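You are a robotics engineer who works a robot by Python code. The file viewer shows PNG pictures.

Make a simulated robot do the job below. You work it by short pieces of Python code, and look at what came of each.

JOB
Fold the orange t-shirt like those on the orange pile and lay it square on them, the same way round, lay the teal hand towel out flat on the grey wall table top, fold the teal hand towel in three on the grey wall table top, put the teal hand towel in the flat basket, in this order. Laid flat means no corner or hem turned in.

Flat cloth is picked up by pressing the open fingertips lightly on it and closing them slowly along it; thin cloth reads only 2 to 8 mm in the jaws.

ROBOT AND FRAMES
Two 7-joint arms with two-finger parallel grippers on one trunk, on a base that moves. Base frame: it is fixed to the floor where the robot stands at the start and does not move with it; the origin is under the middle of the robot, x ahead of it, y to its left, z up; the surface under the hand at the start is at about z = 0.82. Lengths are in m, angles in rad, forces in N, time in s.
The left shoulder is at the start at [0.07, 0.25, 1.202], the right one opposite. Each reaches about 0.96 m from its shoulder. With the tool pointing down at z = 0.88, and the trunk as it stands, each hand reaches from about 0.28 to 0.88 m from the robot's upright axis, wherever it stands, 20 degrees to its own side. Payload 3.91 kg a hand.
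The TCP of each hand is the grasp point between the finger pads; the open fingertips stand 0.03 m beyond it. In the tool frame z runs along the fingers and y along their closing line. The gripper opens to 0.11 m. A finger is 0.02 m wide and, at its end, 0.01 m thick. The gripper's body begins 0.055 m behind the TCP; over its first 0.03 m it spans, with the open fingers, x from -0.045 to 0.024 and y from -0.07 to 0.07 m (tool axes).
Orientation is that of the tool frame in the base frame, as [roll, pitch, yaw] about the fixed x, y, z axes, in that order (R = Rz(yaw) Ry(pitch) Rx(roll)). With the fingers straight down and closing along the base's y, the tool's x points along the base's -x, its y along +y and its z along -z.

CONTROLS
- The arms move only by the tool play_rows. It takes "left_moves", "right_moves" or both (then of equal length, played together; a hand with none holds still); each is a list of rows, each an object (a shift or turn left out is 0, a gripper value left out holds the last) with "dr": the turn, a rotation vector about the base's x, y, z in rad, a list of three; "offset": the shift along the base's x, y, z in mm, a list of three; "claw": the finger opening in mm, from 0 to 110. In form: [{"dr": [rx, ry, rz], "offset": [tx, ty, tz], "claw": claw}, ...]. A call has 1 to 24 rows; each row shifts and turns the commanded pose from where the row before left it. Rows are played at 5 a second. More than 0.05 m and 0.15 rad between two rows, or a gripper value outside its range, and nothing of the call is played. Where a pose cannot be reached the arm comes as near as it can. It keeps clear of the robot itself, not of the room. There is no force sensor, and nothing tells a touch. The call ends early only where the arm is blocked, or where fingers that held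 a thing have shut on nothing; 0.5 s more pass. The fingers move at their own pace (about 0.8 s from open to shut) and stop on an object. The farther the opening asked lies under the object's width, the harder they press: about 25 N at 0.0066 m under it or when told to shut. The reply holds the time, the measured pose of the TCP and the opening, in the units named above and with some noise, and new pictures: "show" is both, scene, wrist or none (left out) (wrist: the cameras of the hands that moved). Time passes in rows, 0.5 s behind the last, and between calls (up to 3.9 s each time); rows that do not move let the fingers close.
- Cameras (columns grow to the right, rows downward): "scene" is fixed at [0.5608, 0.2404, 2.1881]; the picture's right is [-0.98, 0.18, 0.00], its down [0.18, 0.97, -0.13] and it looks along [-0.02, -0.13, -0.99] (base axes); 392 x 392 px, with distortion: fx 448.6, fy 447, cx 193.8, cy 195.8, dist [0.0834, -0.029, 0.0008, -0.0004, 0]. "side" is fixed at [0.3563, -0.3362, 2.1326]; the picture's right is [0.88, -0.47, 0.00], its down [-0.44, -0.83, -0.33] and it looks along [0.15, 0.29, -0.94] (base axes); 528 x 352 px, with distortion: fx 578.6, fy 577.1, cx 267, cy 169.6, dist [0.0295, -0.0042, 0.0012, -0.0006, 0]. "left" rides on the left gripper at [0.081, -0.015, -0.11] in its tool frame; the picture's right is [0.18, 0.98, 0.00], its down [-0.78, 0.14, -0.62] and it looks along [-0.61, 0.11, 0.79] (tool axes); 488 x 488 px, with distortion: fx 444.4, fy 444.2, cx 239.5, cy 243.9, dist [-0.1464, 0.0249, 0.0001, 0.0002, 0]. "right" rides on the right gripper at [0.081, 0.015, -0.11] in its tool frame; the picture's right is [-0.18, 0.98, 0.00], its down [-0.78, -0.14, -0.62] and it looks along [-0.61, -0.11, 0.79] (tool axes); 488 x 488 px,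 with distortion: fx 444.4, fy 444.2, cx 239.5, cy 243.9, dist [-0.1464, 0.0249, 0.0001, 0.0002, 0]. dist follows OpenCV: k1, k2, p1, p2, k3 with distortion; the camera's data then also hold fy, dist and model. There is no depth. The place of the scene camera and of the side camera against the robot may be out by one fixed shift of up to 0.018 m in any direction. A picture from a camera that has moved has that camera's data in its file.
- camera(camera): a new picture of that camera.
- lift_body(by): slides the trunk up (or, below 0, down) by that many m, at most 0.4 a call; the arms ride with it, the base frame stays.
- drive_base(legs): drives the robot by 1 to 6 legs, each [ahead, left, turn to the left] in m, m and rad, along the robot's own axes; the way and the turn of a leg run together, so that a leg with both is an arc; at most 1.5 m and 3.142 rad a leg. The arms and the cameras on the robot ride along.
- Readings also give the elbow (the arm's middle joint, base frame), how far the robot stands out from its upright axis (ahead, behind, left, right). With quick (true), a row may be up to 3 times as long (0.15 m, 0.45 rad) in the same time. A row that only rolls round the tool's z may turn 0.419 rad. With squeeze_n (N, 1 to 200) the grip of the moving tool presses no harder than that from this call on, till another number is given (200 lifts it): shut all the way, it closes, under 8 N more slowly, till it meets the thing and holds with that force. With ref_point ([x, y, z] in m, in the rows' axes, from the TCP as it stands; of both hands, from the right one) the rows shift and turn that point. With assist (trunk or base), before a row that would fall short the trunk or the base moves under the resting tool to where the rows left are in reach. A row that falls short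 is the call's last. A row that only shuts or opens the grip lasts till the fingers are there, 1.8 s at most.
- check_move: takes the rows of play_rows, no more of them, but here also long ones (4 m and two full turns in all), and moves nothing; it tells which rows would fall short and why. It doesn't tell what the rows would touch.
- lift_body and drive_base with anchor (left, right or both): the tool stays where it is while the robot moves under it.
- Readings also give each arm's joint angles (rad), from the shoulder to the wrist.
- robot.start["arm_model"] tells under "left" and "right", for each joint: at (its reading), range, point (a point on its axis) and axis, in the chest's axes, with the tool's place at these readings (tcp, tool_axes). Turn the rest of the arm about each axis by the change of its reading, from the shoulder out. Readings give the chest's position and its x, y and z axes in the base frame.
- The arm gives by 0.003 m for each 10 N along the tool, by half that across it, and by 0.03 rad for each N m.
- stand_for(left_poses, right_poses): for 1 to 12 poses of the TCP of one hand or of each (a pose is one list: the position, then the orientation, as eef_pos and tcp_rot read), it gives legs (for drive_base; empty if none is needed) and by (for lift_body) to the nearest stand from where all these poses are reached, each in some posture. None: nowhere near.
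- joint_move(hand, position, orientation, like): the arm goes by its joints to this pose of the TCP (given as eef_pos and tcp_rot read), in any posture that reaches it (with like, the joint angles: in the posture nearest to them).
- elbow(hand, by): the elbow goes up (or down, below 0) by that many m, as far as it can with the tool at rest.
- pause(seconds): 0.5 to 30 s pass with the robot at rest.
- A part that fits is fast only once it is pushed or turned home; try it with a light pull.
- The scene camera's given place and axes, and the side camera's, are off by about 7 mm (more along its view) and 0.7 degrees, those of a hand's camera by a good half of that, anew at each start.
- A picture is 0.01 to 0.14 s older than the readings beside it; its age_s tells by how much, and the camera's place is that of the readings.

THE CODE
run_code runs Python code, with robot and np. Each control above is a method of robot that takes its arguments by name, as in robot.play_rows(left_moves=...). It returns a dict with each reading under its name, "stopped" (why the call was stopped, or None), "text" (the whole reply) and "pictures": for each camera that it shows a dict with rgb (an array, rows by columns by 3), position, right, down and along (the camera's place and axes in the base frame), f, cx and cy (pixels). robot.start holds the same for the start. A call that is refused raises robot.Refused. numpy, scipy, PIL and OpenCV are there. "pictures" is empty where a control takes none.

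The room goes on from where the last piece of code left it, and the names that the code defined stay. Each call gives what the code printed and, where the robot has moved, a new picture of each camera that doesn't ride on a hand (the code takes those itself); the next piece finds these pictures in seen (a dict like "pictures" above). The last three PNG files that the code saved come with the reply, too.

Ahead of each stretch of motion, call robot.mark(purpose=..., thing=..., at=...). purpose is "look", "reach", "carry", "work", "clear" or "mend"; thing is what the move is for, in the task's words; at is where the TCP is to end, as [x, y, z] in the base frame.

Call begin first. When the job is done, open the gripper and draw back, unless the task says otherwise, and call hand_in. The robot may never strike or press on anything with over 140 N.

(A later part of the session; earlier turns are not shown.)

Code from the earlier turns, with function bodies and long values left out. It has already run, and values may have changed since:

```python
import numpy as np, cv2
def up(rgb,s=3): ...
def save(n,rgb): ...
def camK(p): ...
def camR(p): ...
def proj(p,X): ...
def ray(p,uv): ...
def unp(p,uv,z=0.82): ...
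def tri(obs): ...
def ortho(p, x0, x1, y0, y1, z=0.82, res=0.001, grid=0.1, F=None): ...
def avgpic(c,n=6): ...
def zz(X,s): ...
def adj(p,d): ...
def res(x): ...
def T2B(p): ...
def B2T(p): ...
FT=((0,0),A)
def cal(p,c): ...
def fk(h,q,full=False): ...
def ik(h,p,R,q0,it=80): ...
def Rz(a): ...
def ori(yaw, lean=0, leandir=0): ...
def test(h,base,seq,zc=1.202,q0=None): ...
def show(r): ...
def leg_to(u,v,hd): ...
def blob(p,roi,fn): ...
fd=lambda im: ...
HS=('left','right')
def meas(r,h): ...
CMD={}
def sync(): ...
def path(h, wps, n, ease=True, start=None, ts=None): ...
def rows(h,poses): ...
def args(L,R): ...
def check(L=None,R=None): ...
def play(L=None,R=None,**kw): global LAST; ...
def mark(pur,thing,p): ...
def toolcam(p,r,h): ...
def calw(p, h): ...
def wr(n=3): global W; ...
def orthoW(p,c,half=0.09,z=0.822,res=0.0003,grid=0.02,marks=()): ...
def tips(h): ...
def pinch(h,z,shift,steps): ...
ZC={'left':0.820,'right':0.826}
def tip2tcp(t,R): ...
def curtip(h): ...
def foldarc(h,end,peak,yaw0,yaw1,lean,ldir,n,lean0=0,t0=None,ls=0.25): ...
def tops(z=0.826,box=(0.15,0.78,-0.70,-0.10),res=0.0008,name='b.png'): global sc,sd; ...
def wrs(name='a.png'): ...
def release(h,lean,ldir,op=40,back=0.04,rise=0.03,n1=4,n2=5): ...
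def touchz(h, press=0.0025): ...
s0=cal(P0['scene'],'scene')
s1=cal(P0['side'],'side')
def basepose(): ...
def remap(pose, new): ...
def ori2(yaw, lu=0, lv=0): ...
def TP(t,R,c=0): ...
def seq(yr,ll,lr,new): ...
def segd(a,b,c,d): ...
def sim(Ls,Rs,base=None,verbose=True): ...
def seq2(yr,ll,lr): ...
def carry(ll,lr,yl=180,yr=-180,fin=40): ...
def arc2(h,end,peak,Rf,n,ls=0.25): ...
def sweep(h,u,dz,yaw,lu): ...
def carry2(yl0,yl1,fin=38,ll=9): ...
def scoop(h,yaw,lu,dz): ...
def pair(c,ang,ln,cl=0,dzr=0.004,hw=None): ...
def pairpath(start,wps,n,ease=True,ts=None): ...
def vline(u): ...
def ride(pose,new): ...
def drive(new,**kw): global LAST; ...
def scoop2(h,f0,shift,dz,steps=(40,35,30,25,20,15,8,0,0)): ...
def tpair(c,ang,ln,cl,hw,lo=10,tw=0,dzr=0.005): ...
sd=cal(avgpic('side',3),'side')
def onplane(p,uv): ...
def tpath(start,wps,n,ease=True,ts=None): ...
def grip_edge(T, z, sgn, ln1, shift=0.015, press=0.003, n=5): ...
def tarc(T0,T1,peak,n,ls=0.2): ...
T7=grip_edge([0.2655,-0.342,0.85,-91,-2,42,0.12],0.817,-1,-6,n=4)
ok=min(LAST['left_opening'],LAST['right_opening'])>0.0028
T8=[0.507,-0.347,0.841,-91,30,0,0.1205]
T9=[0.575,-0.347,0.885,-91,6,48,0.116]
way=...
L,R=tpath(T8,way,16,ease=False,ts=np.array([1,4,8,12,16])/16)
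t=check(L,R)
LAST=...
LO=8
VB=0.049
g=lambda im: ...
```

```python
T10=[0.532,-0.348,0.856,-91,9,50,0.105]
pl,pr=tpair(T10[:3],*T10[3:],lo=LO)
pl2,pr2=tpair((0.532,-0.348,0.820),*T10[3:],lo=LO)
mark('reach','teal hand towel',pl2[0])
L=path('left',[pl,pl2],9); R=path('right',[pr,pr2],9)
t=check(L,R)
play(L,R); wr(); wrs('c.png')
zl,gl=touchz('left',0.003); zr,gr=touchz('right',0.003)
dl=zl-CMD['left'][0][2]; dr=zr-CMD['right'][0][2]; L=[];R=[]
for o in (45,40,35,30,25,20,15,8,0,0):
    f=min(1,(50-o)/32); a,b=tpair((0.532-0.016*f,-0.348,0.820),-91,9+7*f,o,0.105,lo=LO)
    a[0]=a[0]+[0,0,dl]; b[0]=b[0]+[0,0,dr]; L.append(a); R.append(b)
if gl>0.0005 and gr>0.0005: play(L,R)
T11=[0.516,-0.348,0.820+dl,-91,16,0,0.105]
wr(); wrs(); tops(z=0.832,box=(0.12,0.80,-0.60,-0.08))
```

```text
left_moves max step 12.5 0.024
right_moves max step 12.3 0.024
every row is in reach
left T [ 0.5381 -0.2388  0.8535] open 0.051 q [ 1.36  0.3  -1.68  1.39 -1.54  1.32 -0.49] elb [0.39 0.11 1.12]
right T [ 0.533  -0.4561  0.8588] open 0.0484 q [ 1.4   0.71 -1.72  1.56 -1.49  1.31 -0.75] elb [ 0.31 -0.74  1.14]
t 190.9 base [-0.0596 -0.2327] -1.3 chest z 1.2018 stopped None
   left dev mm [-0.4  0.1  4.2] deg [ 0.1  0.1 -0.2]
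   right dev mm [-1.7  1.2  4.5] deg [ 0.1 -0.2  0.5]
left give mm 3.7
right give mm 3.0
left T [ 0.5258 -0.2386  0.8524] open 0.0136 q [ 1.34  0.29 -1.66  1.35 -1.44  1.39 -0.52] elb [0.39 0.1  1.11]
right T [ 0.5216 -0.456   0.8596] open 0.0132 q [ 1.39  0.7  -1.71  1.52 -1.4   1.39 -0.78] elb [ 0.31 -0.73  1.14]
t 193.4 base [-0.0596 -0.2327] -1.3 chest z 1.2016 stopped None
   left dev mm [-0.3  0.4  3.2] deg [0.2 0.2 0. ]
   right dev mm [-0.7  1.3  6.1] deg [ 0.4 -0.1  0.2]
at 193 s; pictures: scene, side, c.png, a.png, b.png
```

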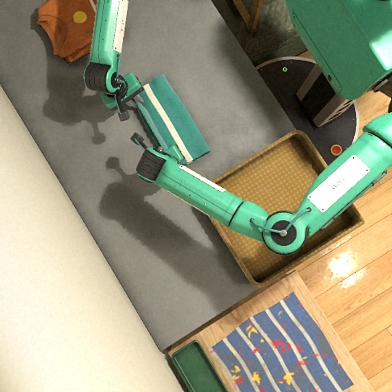

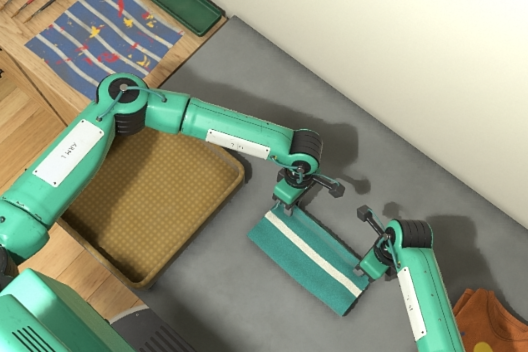

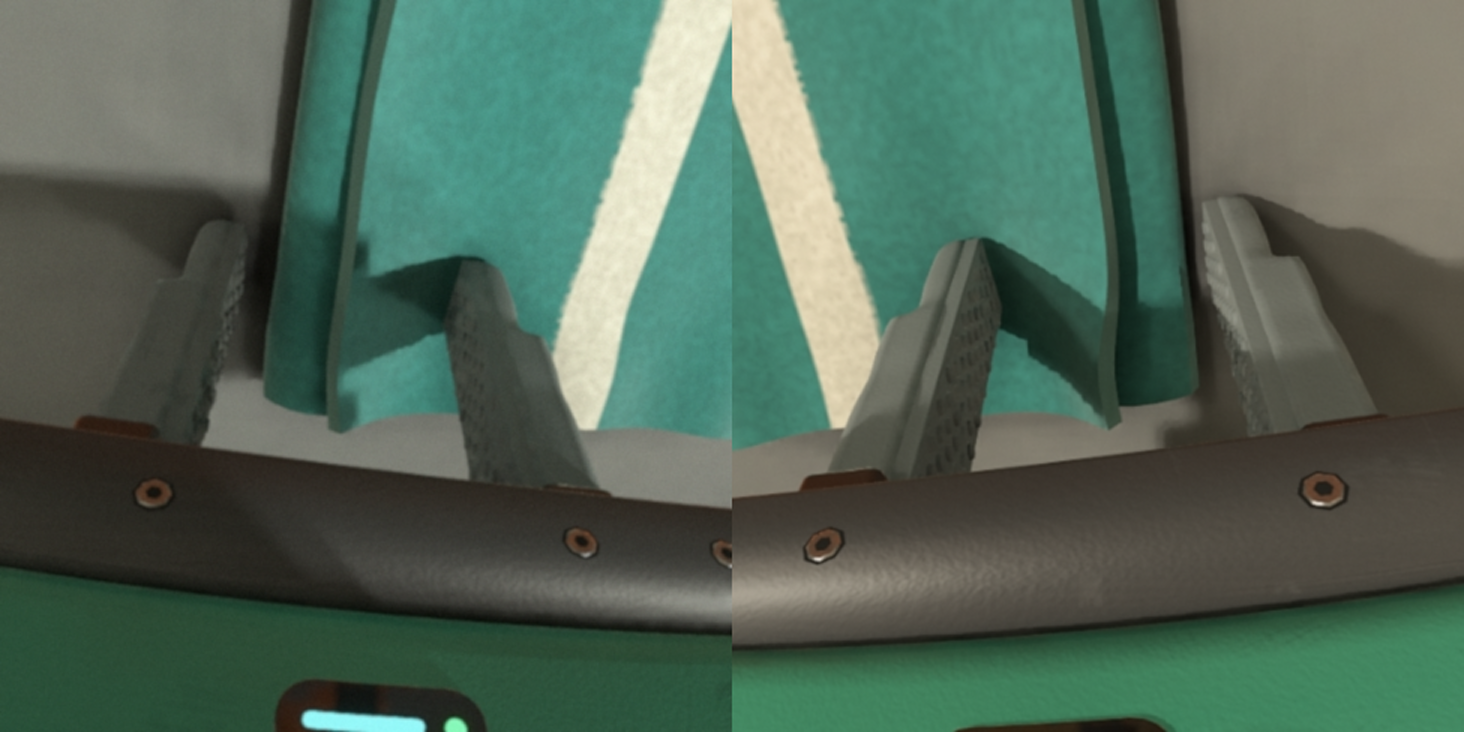

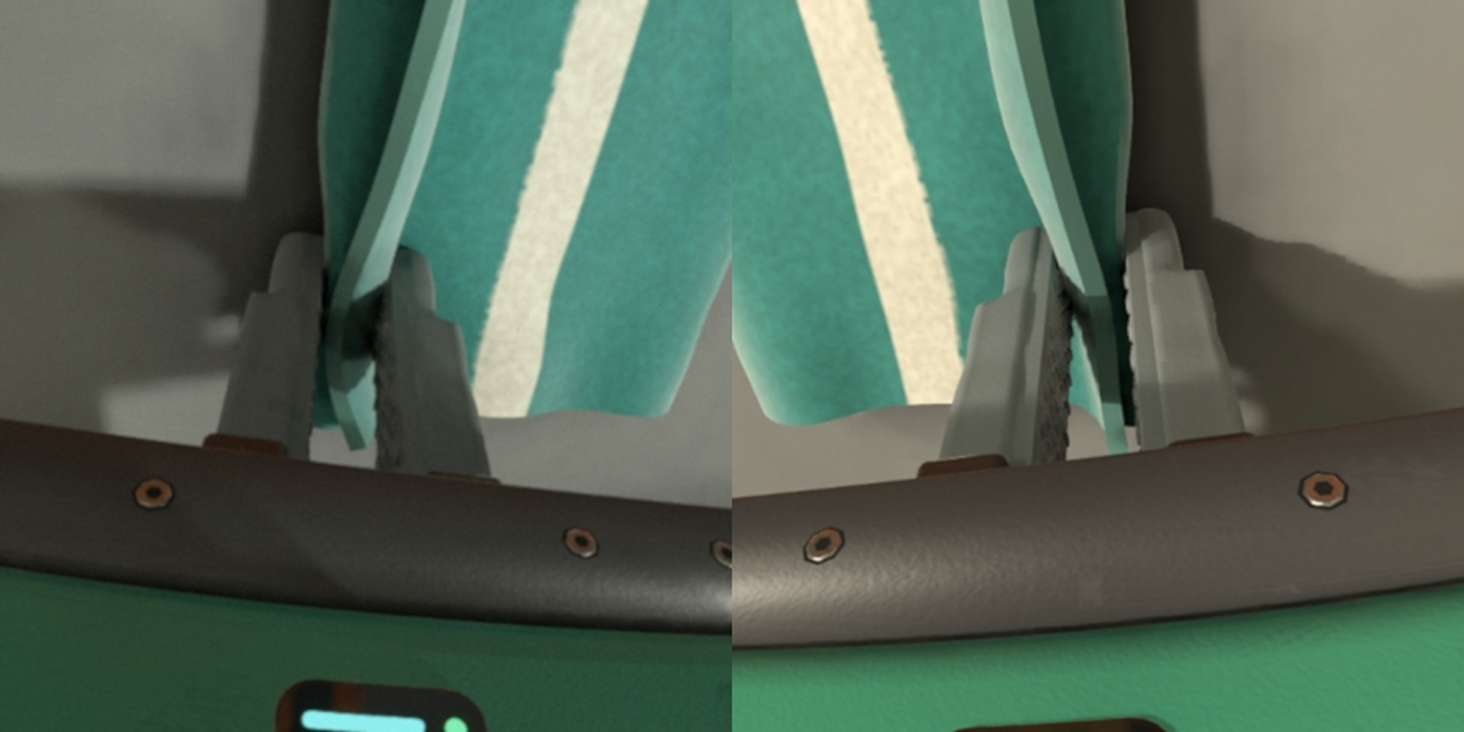

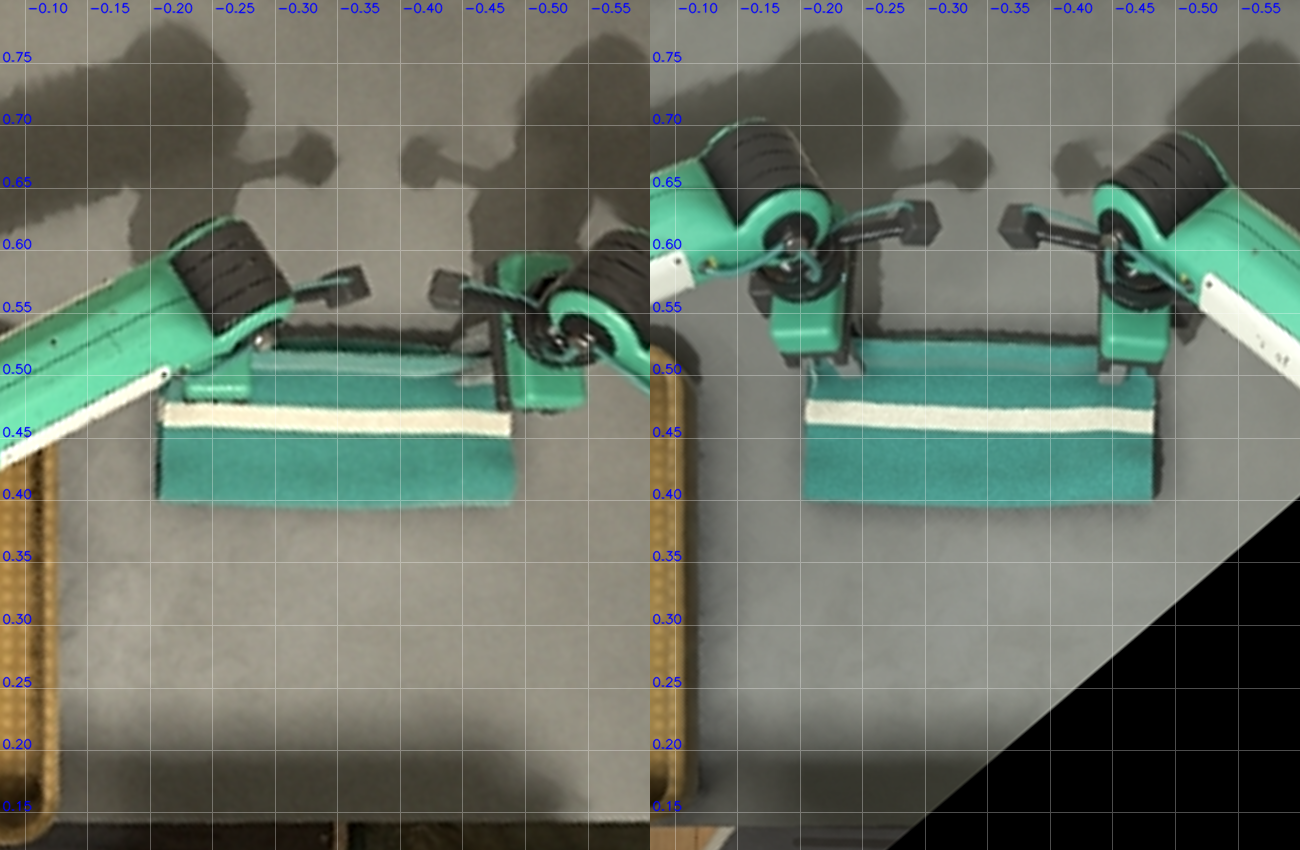

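```python
new3=(-0.062,-0.228,28)
b=basepose(); cpre=Rz(b[2]-new3[2])@(np.array([0.26,VB,1.045])-[new3[0],new3[1],0])+[b[0],b[1],0]; apre=-90+b[2]-new3[2]; print(cpre,apre)
T12=[cpre[0],cpre[1],1.045,apre,14,0,0.106]
L,R=tpath(T11,[[0.505,-0.348,0.88,-91,14,0,0.105],[0.475,-0.34,0.965,-93,12,0,0.106],[0.43,-0.275,1.035,-104,12,0,0.106],T12],24)
t=check(L,R)
if 'every row' in t:
    mark('carry','teal hand towel',(0.375,VB,0.88))
    play(L,R)
    if min(LAST['left_opening'],LAST['right_opening'])>0.006: drive(new3)
wr(); wrs(); tops(z=0.885,box=(0.08,0.60,-0.22,0.30),res=0.0007)
print(curtip('left'),curtip('right'))
```

```text
[ 0.3567544  -0.14878802  1.045     ] -119.30377294993427
left_moves max step 21.6 0.046
right_moves max step 26.0 0.046
every row is in reach
left T [ 0.4157 -0.0551  1.074 ] open 0.0125 q [ 1.61  0.8  -1.47  1.98 -1.23  1.76 -0.82] elb [0.31 0.28 1.22]
right T [ 0.3086 -0.2452  1.081 ] open 0.0114 q [ 1.75  0.49 -1.57  2.21 -1.28  1.29  0.64] elb [ 0.36 -0.66  1.27]
t 198.6 base [-0.0596 -0.2327] -1.3 chest z 1.2035 stopped None
   left dev mm [-1.3  1.2  0.2] deg [-0.2 -0.1  0.2]
   right dev mm [-0.5  3.2  2.2] deg [ 0.3 -0.1  0.1]
left T [0.2651 0.1594 1.0744] open 0.0128 q [ 1.61  0.8  -1.47  1.98 -1.23  1.76 -0.82] elb [0.01 0.4  1.22]
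right T [ 0.2655 -0.0589  1.0801] open 0.0117 q [ 1.75  0.49 -1.57  2.21 -1.28  1.28  0.64] elb [ 0.51 -0.4   1.27]
t 200.6 base [-0.0652 -0.2321] 28.32 chest z 1.2036 stopped None
[0.25917608 0.15551781 1.04457441] [ 0.25957285 -0.05440271  1.05027441]
at 201 s; pictures: scene, side, a.png, b.png
```

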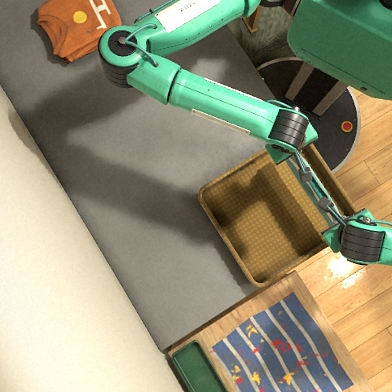

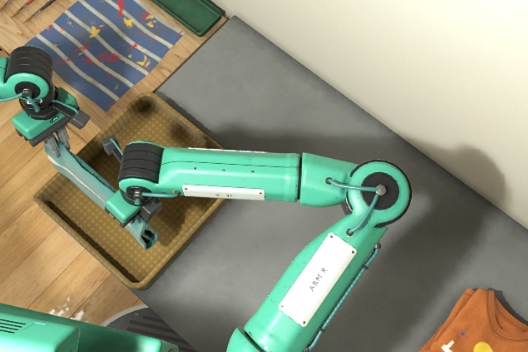

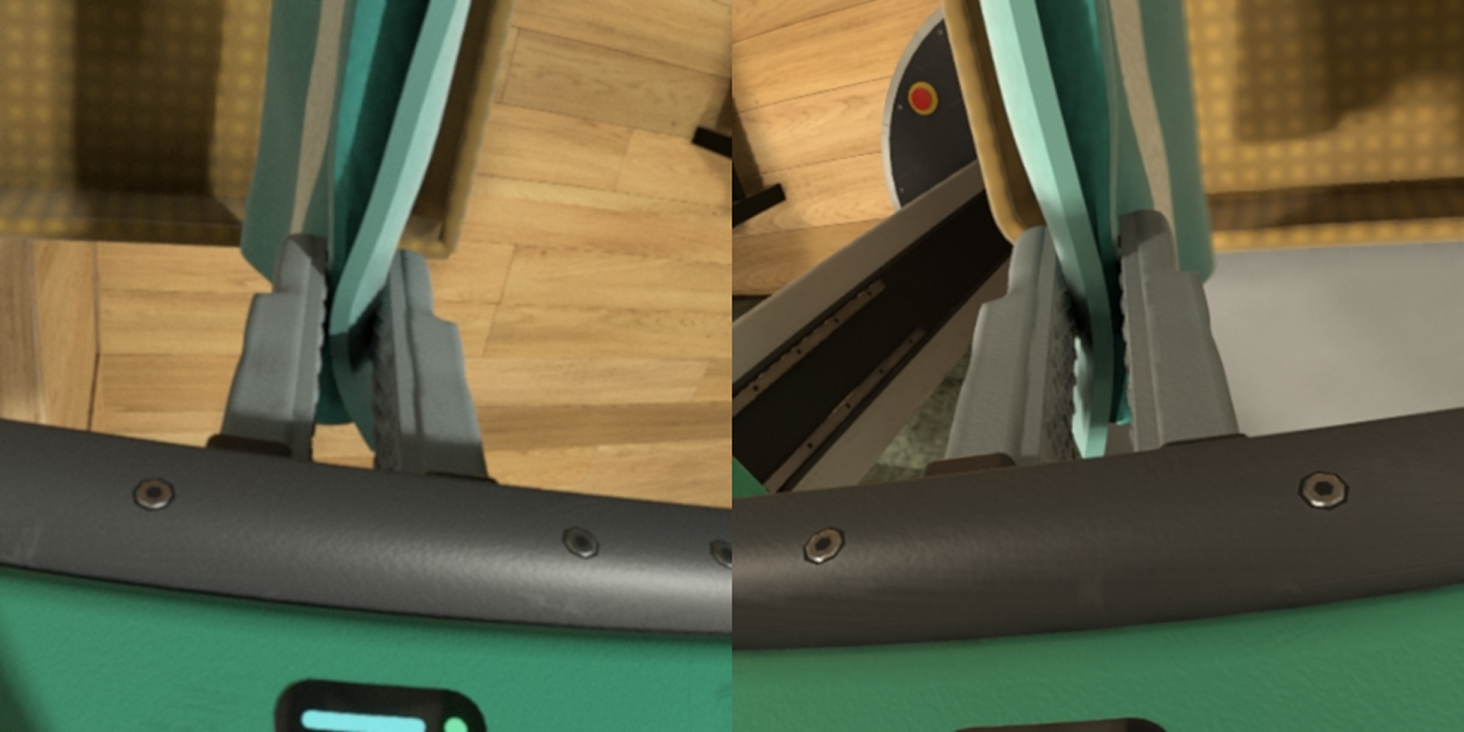

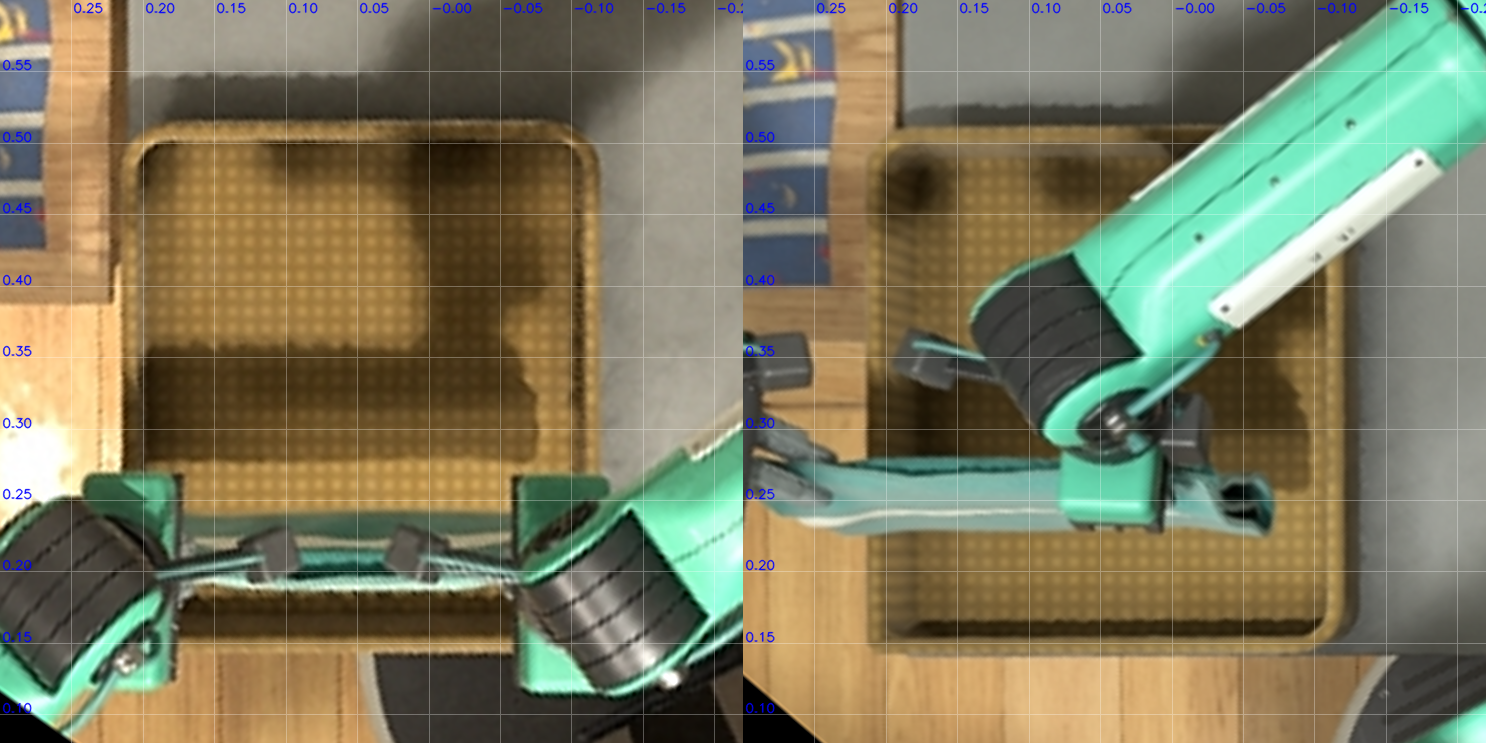

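```python
save('c.png',np.hstack([orthoW(W['left'],(0.27,0.15),half=0.12,res=0.0004,z=0.879),orthoW(W['right'],(0.27,-0.05),half=0.12,res=0.0004,z=0.884)]))
print('L corner',B2T(unp(W['left'],zz((243,260),1.5),0.93)),'R corner',B2T(unp(W['right'],zz((1213-732,275),1.5),0.935)))
uv=proj(sd,T2B([0.262,-0.069,0.885])); X,e=tri([(sd,uv),(W['right'],zz((1213-732,275),1.5))]); print(B2T(X),e)
```

```text
L corner [[0.2661124  0.19951757 0.93      ]] R corner [[ 0.26516596 -0.1106976   0.935     ]]
[ 0.26410212 -0.09508155  0.96750347] [array([ 2.7, -1.7]), array([-11.8,  -2.3])]
at 201 s; pictures: c.png
```

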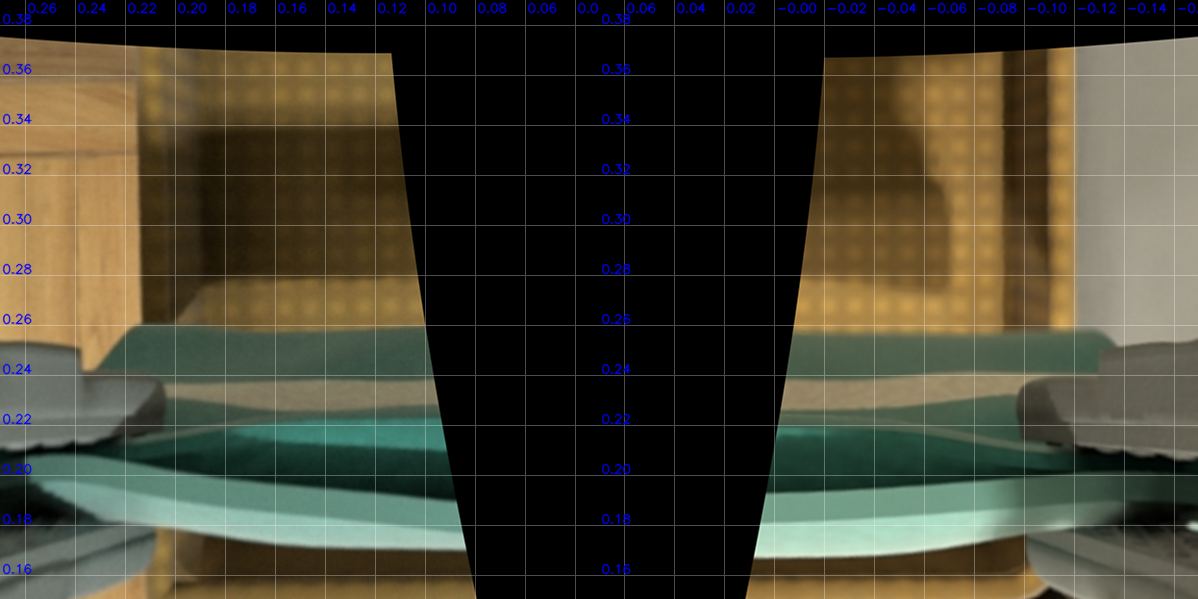

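```python
VB=0.048
T13=[0.26,0.05,1.045,-90,14,0,0.106]; T14=[0.378,VB,0.845,-90,26,0,0.1055]
L,R=tpath(T13,[[0.25,VB,0.985,-90,15,0,0.106],[0.262,VB,0.945,-90,17,0,0.106],[0.315,VB,0.895,-90,21,0,0.106],T14],20)
t=check(L,R)
if 'every row' in t: play(L,R)
wr(); wrs(); tops(z=0.838,box=(0.08,0.60,-0.22,0.30),res=0.0007)
```

```text
left_moves max step 17.1 0.015
right_moves max step 17.1 0.015
every row is in reach
left T [0.3899 0.1555 0.8735] open 0.013 q [ 1.36  0.42 -1.65  1.34 -1.4   1.71 -1.1 ] elb [0.13 0.32 1.12]
right T [ 0.3892 -0.0629  0.8785] open 0.0119 q [ 1.38  0.62 -1.74  1.84 -1.35  1.14  0.07] elb [ 0.51 -0.45  1.14]
t 207.5 base [-0.0652 -0.2321] 28.32 chest z 1.2034 stopped None
   left dev mm [-1.1 -2.2  1.8] deg [-0.1 -0.1 -0.2]
   right dev mm [-1.8 -1.2  1.8] deg [ 0.4 -0.3 -0.6]
at 207 s; pictures: scene, side, a.png, b.png
```

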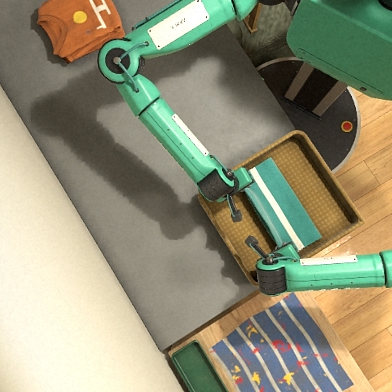

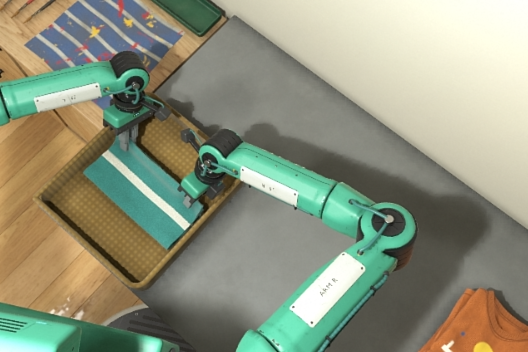

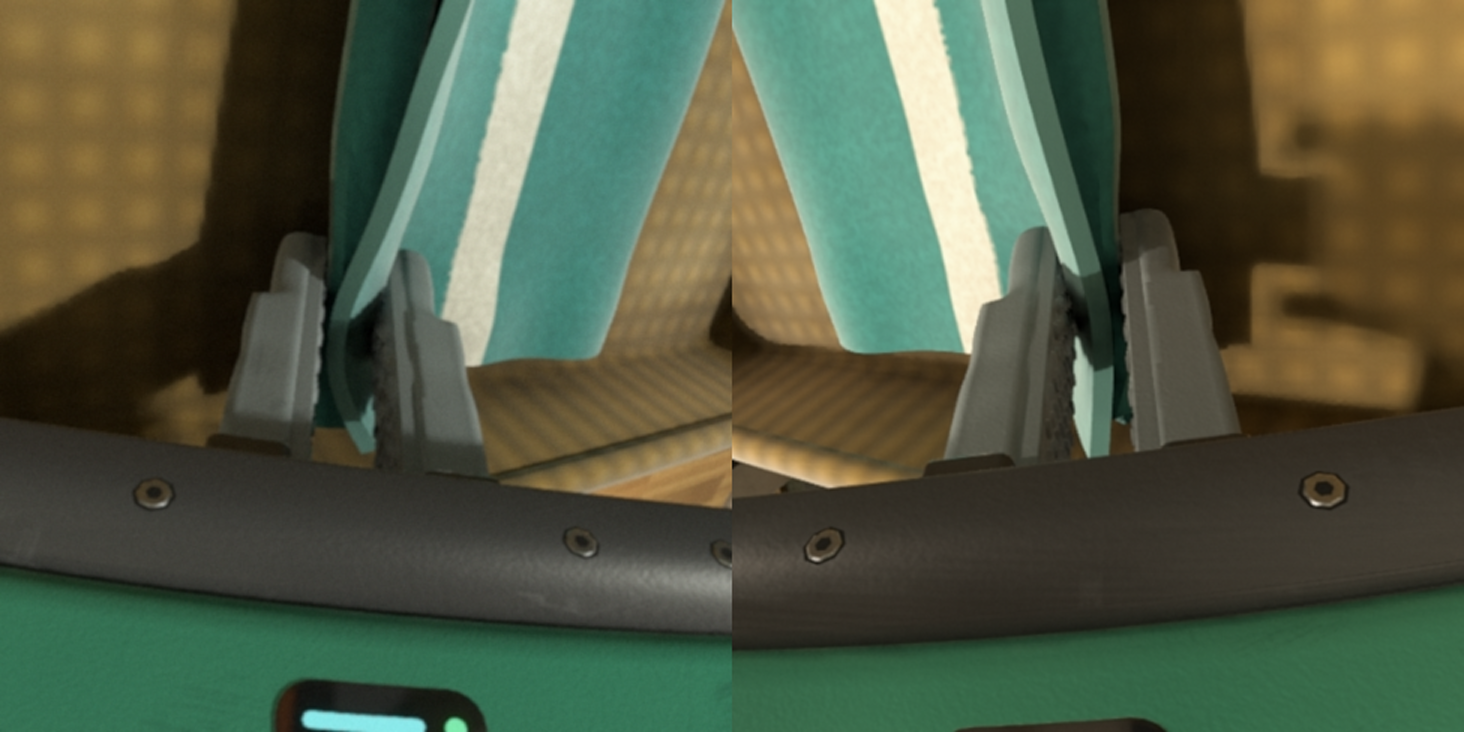

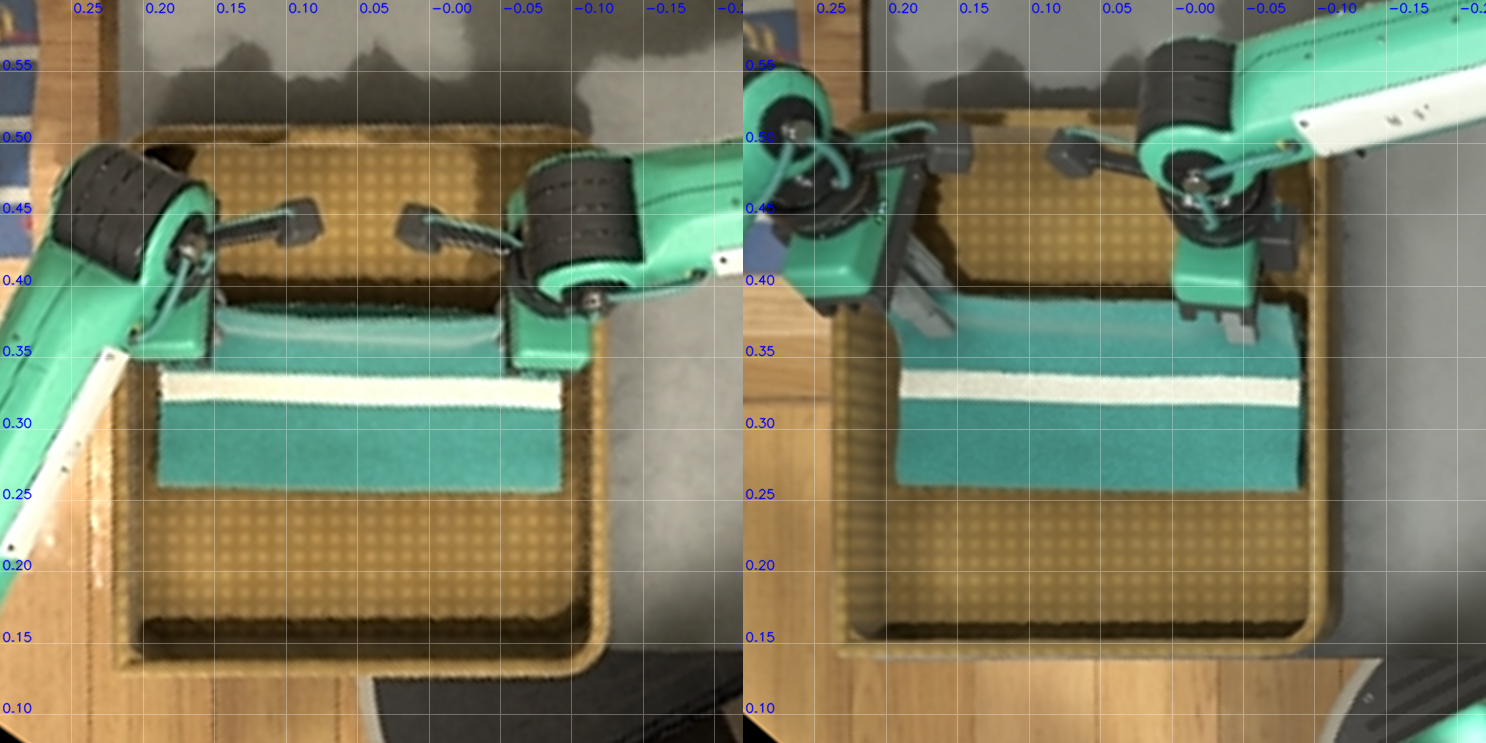

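```python
way=[[0.377,VB,0.846,-90,26,17,0.1055],[0.368,VB,0.852,-90,24,40,0.1055],[0.402,VB,0.851,-90,12,40,0.1055],[0.44,VB,0.85,-90,3,40,0.1055],[0.445,VB,0.92,-90,0,42,0.106],[0.44,VB,1.04,-90,0,70,0.11]]
L,R=tpath(T14,way,22,ease=False,ts=np.array([1,4,8,12,16,22])/22)
t=check(L,R)
if 'every row' in t:
    mark('clear','teal hand towel',L[-1][0])
    play(L,R)
wr(); wrs(); tops(z=0.838,box=(0.08,0.60,-0.22,0.30),res=0.0007)
save('c.png',np.hstack([orthoW(W['left'],(0.36,0.12),half=0.14,res=0.0004,z=0.838),orthoW(W['right'],(0.36,-0.02),half=0.14,res=0.0004,z=0.842)]))
```

```text
left_moves max step 22.9 0.063
right_moves max step 22.9 0.063
every row is in reach
left T [0.4382 0.1608 1.071 ] open 0.0697 q [ 1.6   0.53 -1.46  1.55 -1.43  1.62 -1.04] elb [0.11 0.35 1.22]
right T [ 0.4383 -0.0673  1.0761] open 0.07 q [ 1.79  0.64 -1.66  1.99 -1.43  1.4   0.27] elb [ 0.51 -0.46  1.27]
t 212.9 base [-0.0652 -0.2321] 28.2 chest z 1.2034 stopped None
   left dev mm [-1.8 -1.3  1.3] deg [-0.3  0.  -0.3]
   right dev mm [-1.7 -1.1  1.4] deg [ 0.3  0.2 -0.3]
at 213 s; pictures: scene, side, a.png, b.png, c.png
```

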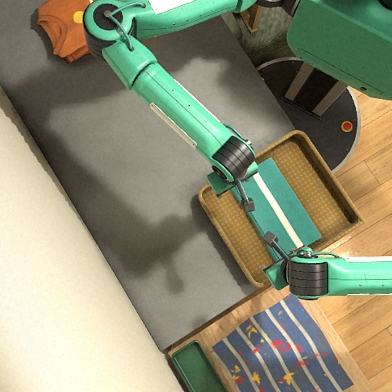

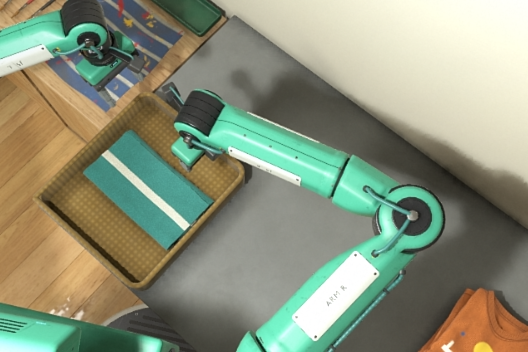

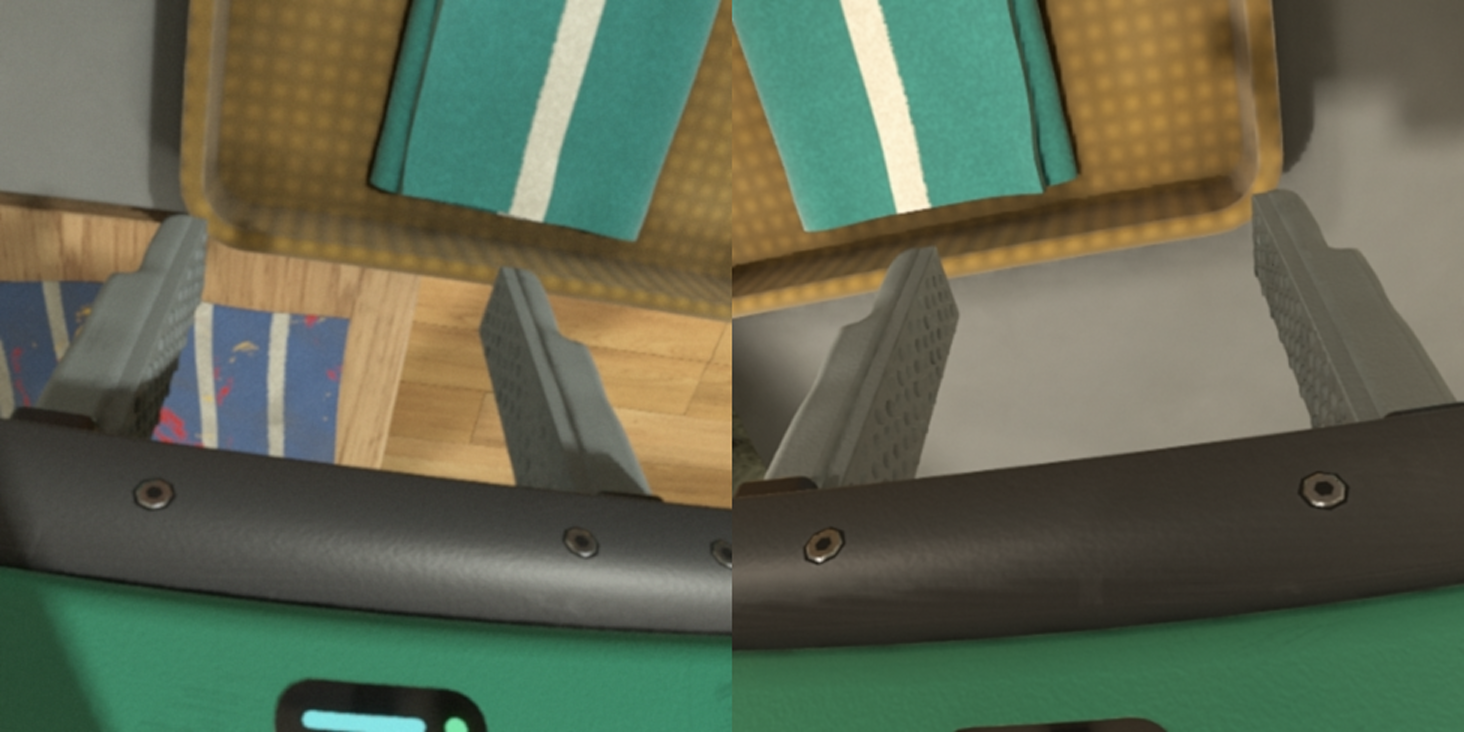

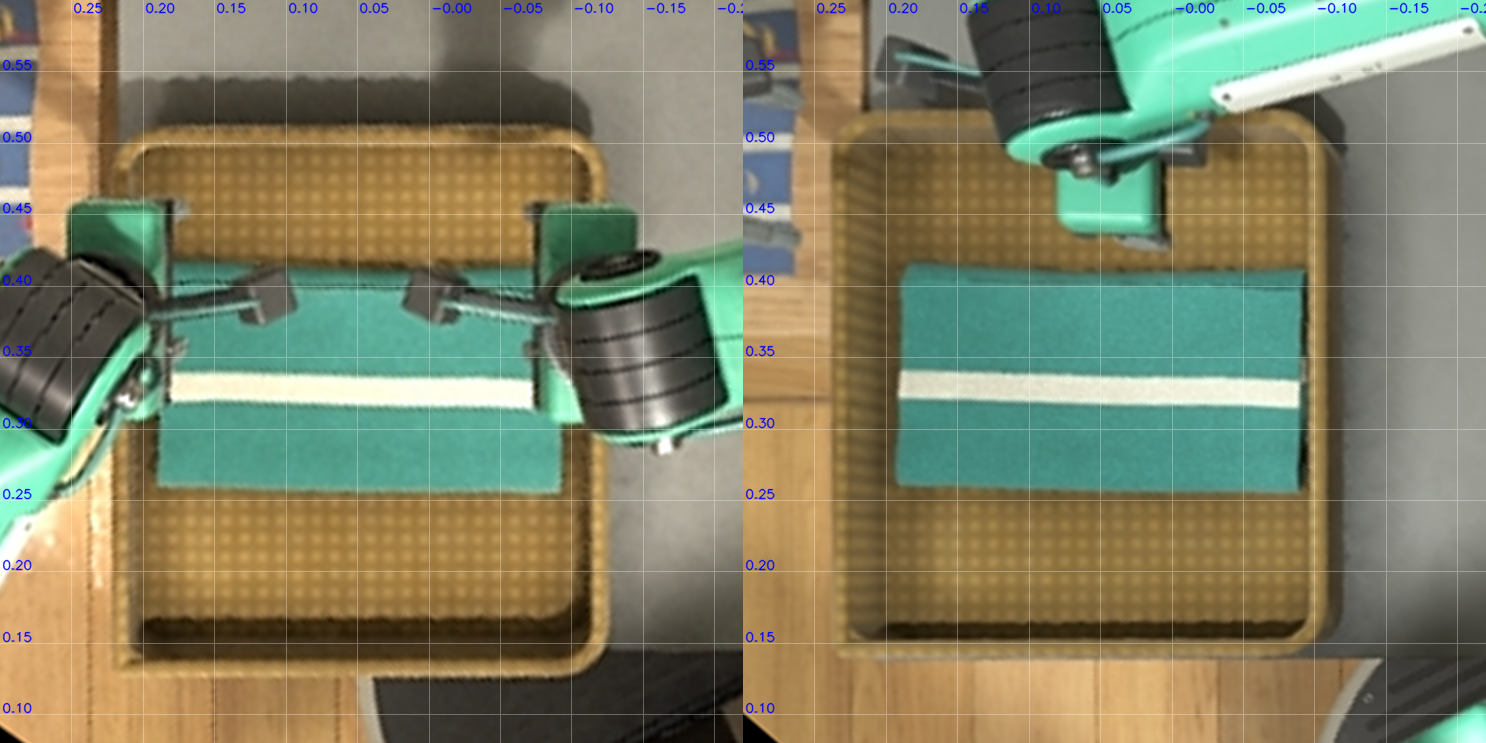

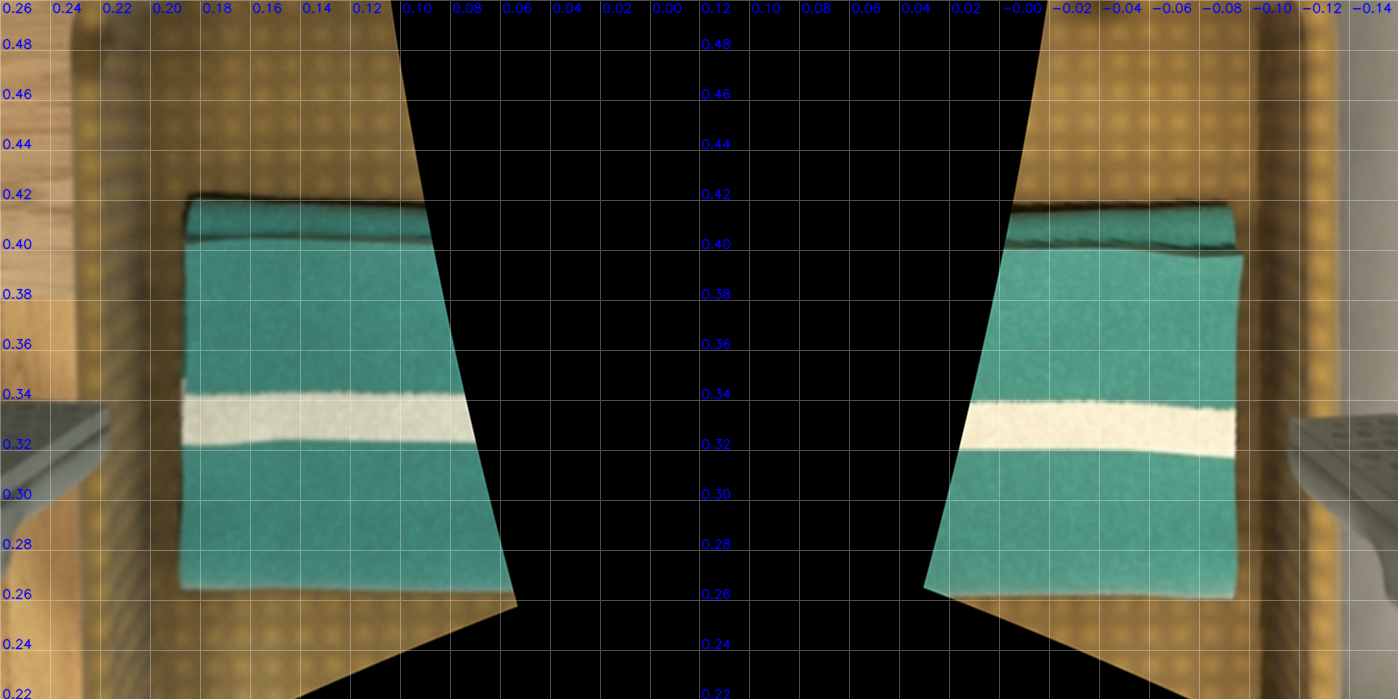

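```python
tops(z=0.875,box=(0.36,0.74,-0.92,-0.56),res=0.0005,name='a.png')
print(LAST['left_opening'],LAST['right_opening'])
```

```text
0.0697 0.07
at 213 s; pictures: a.png
```

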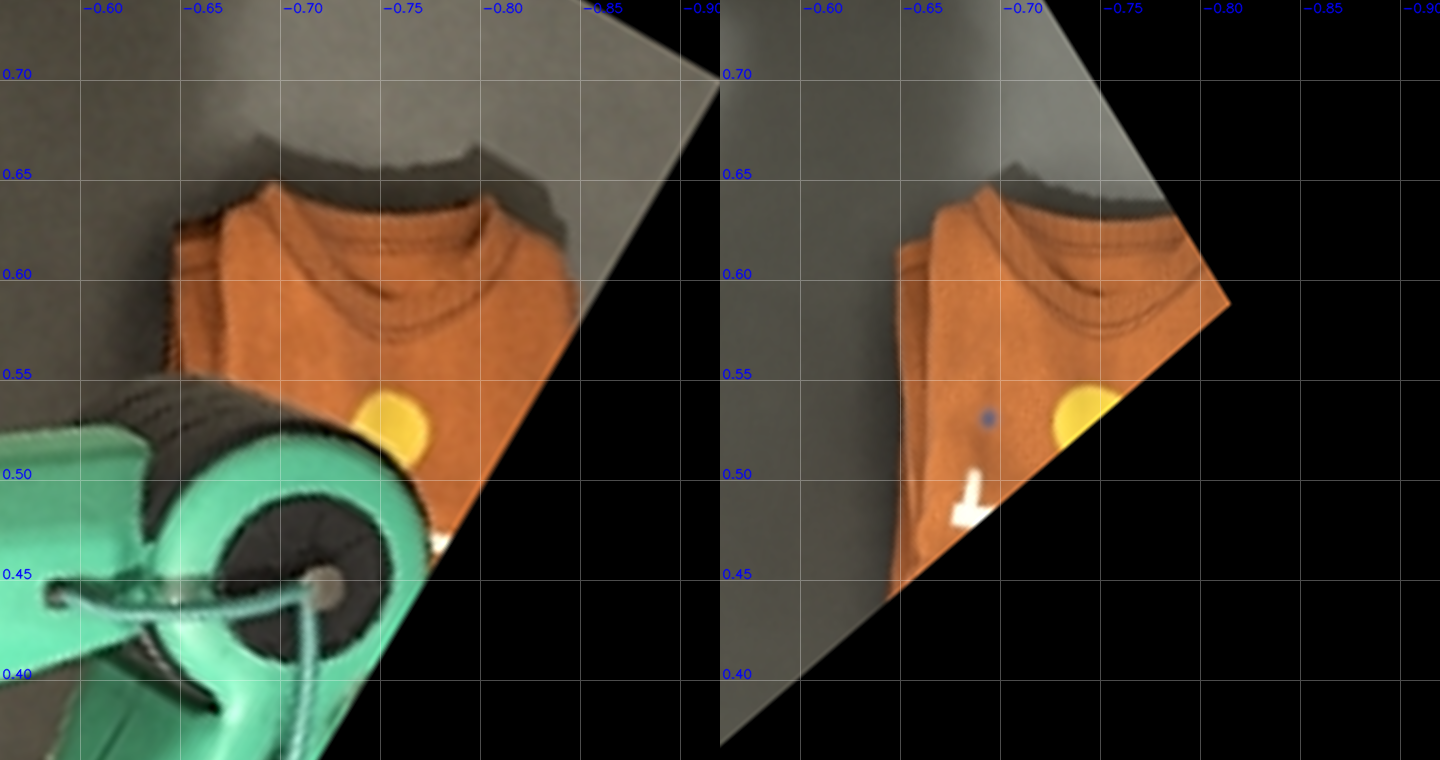

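Request:
hand_in()

```text
Handed in.
```

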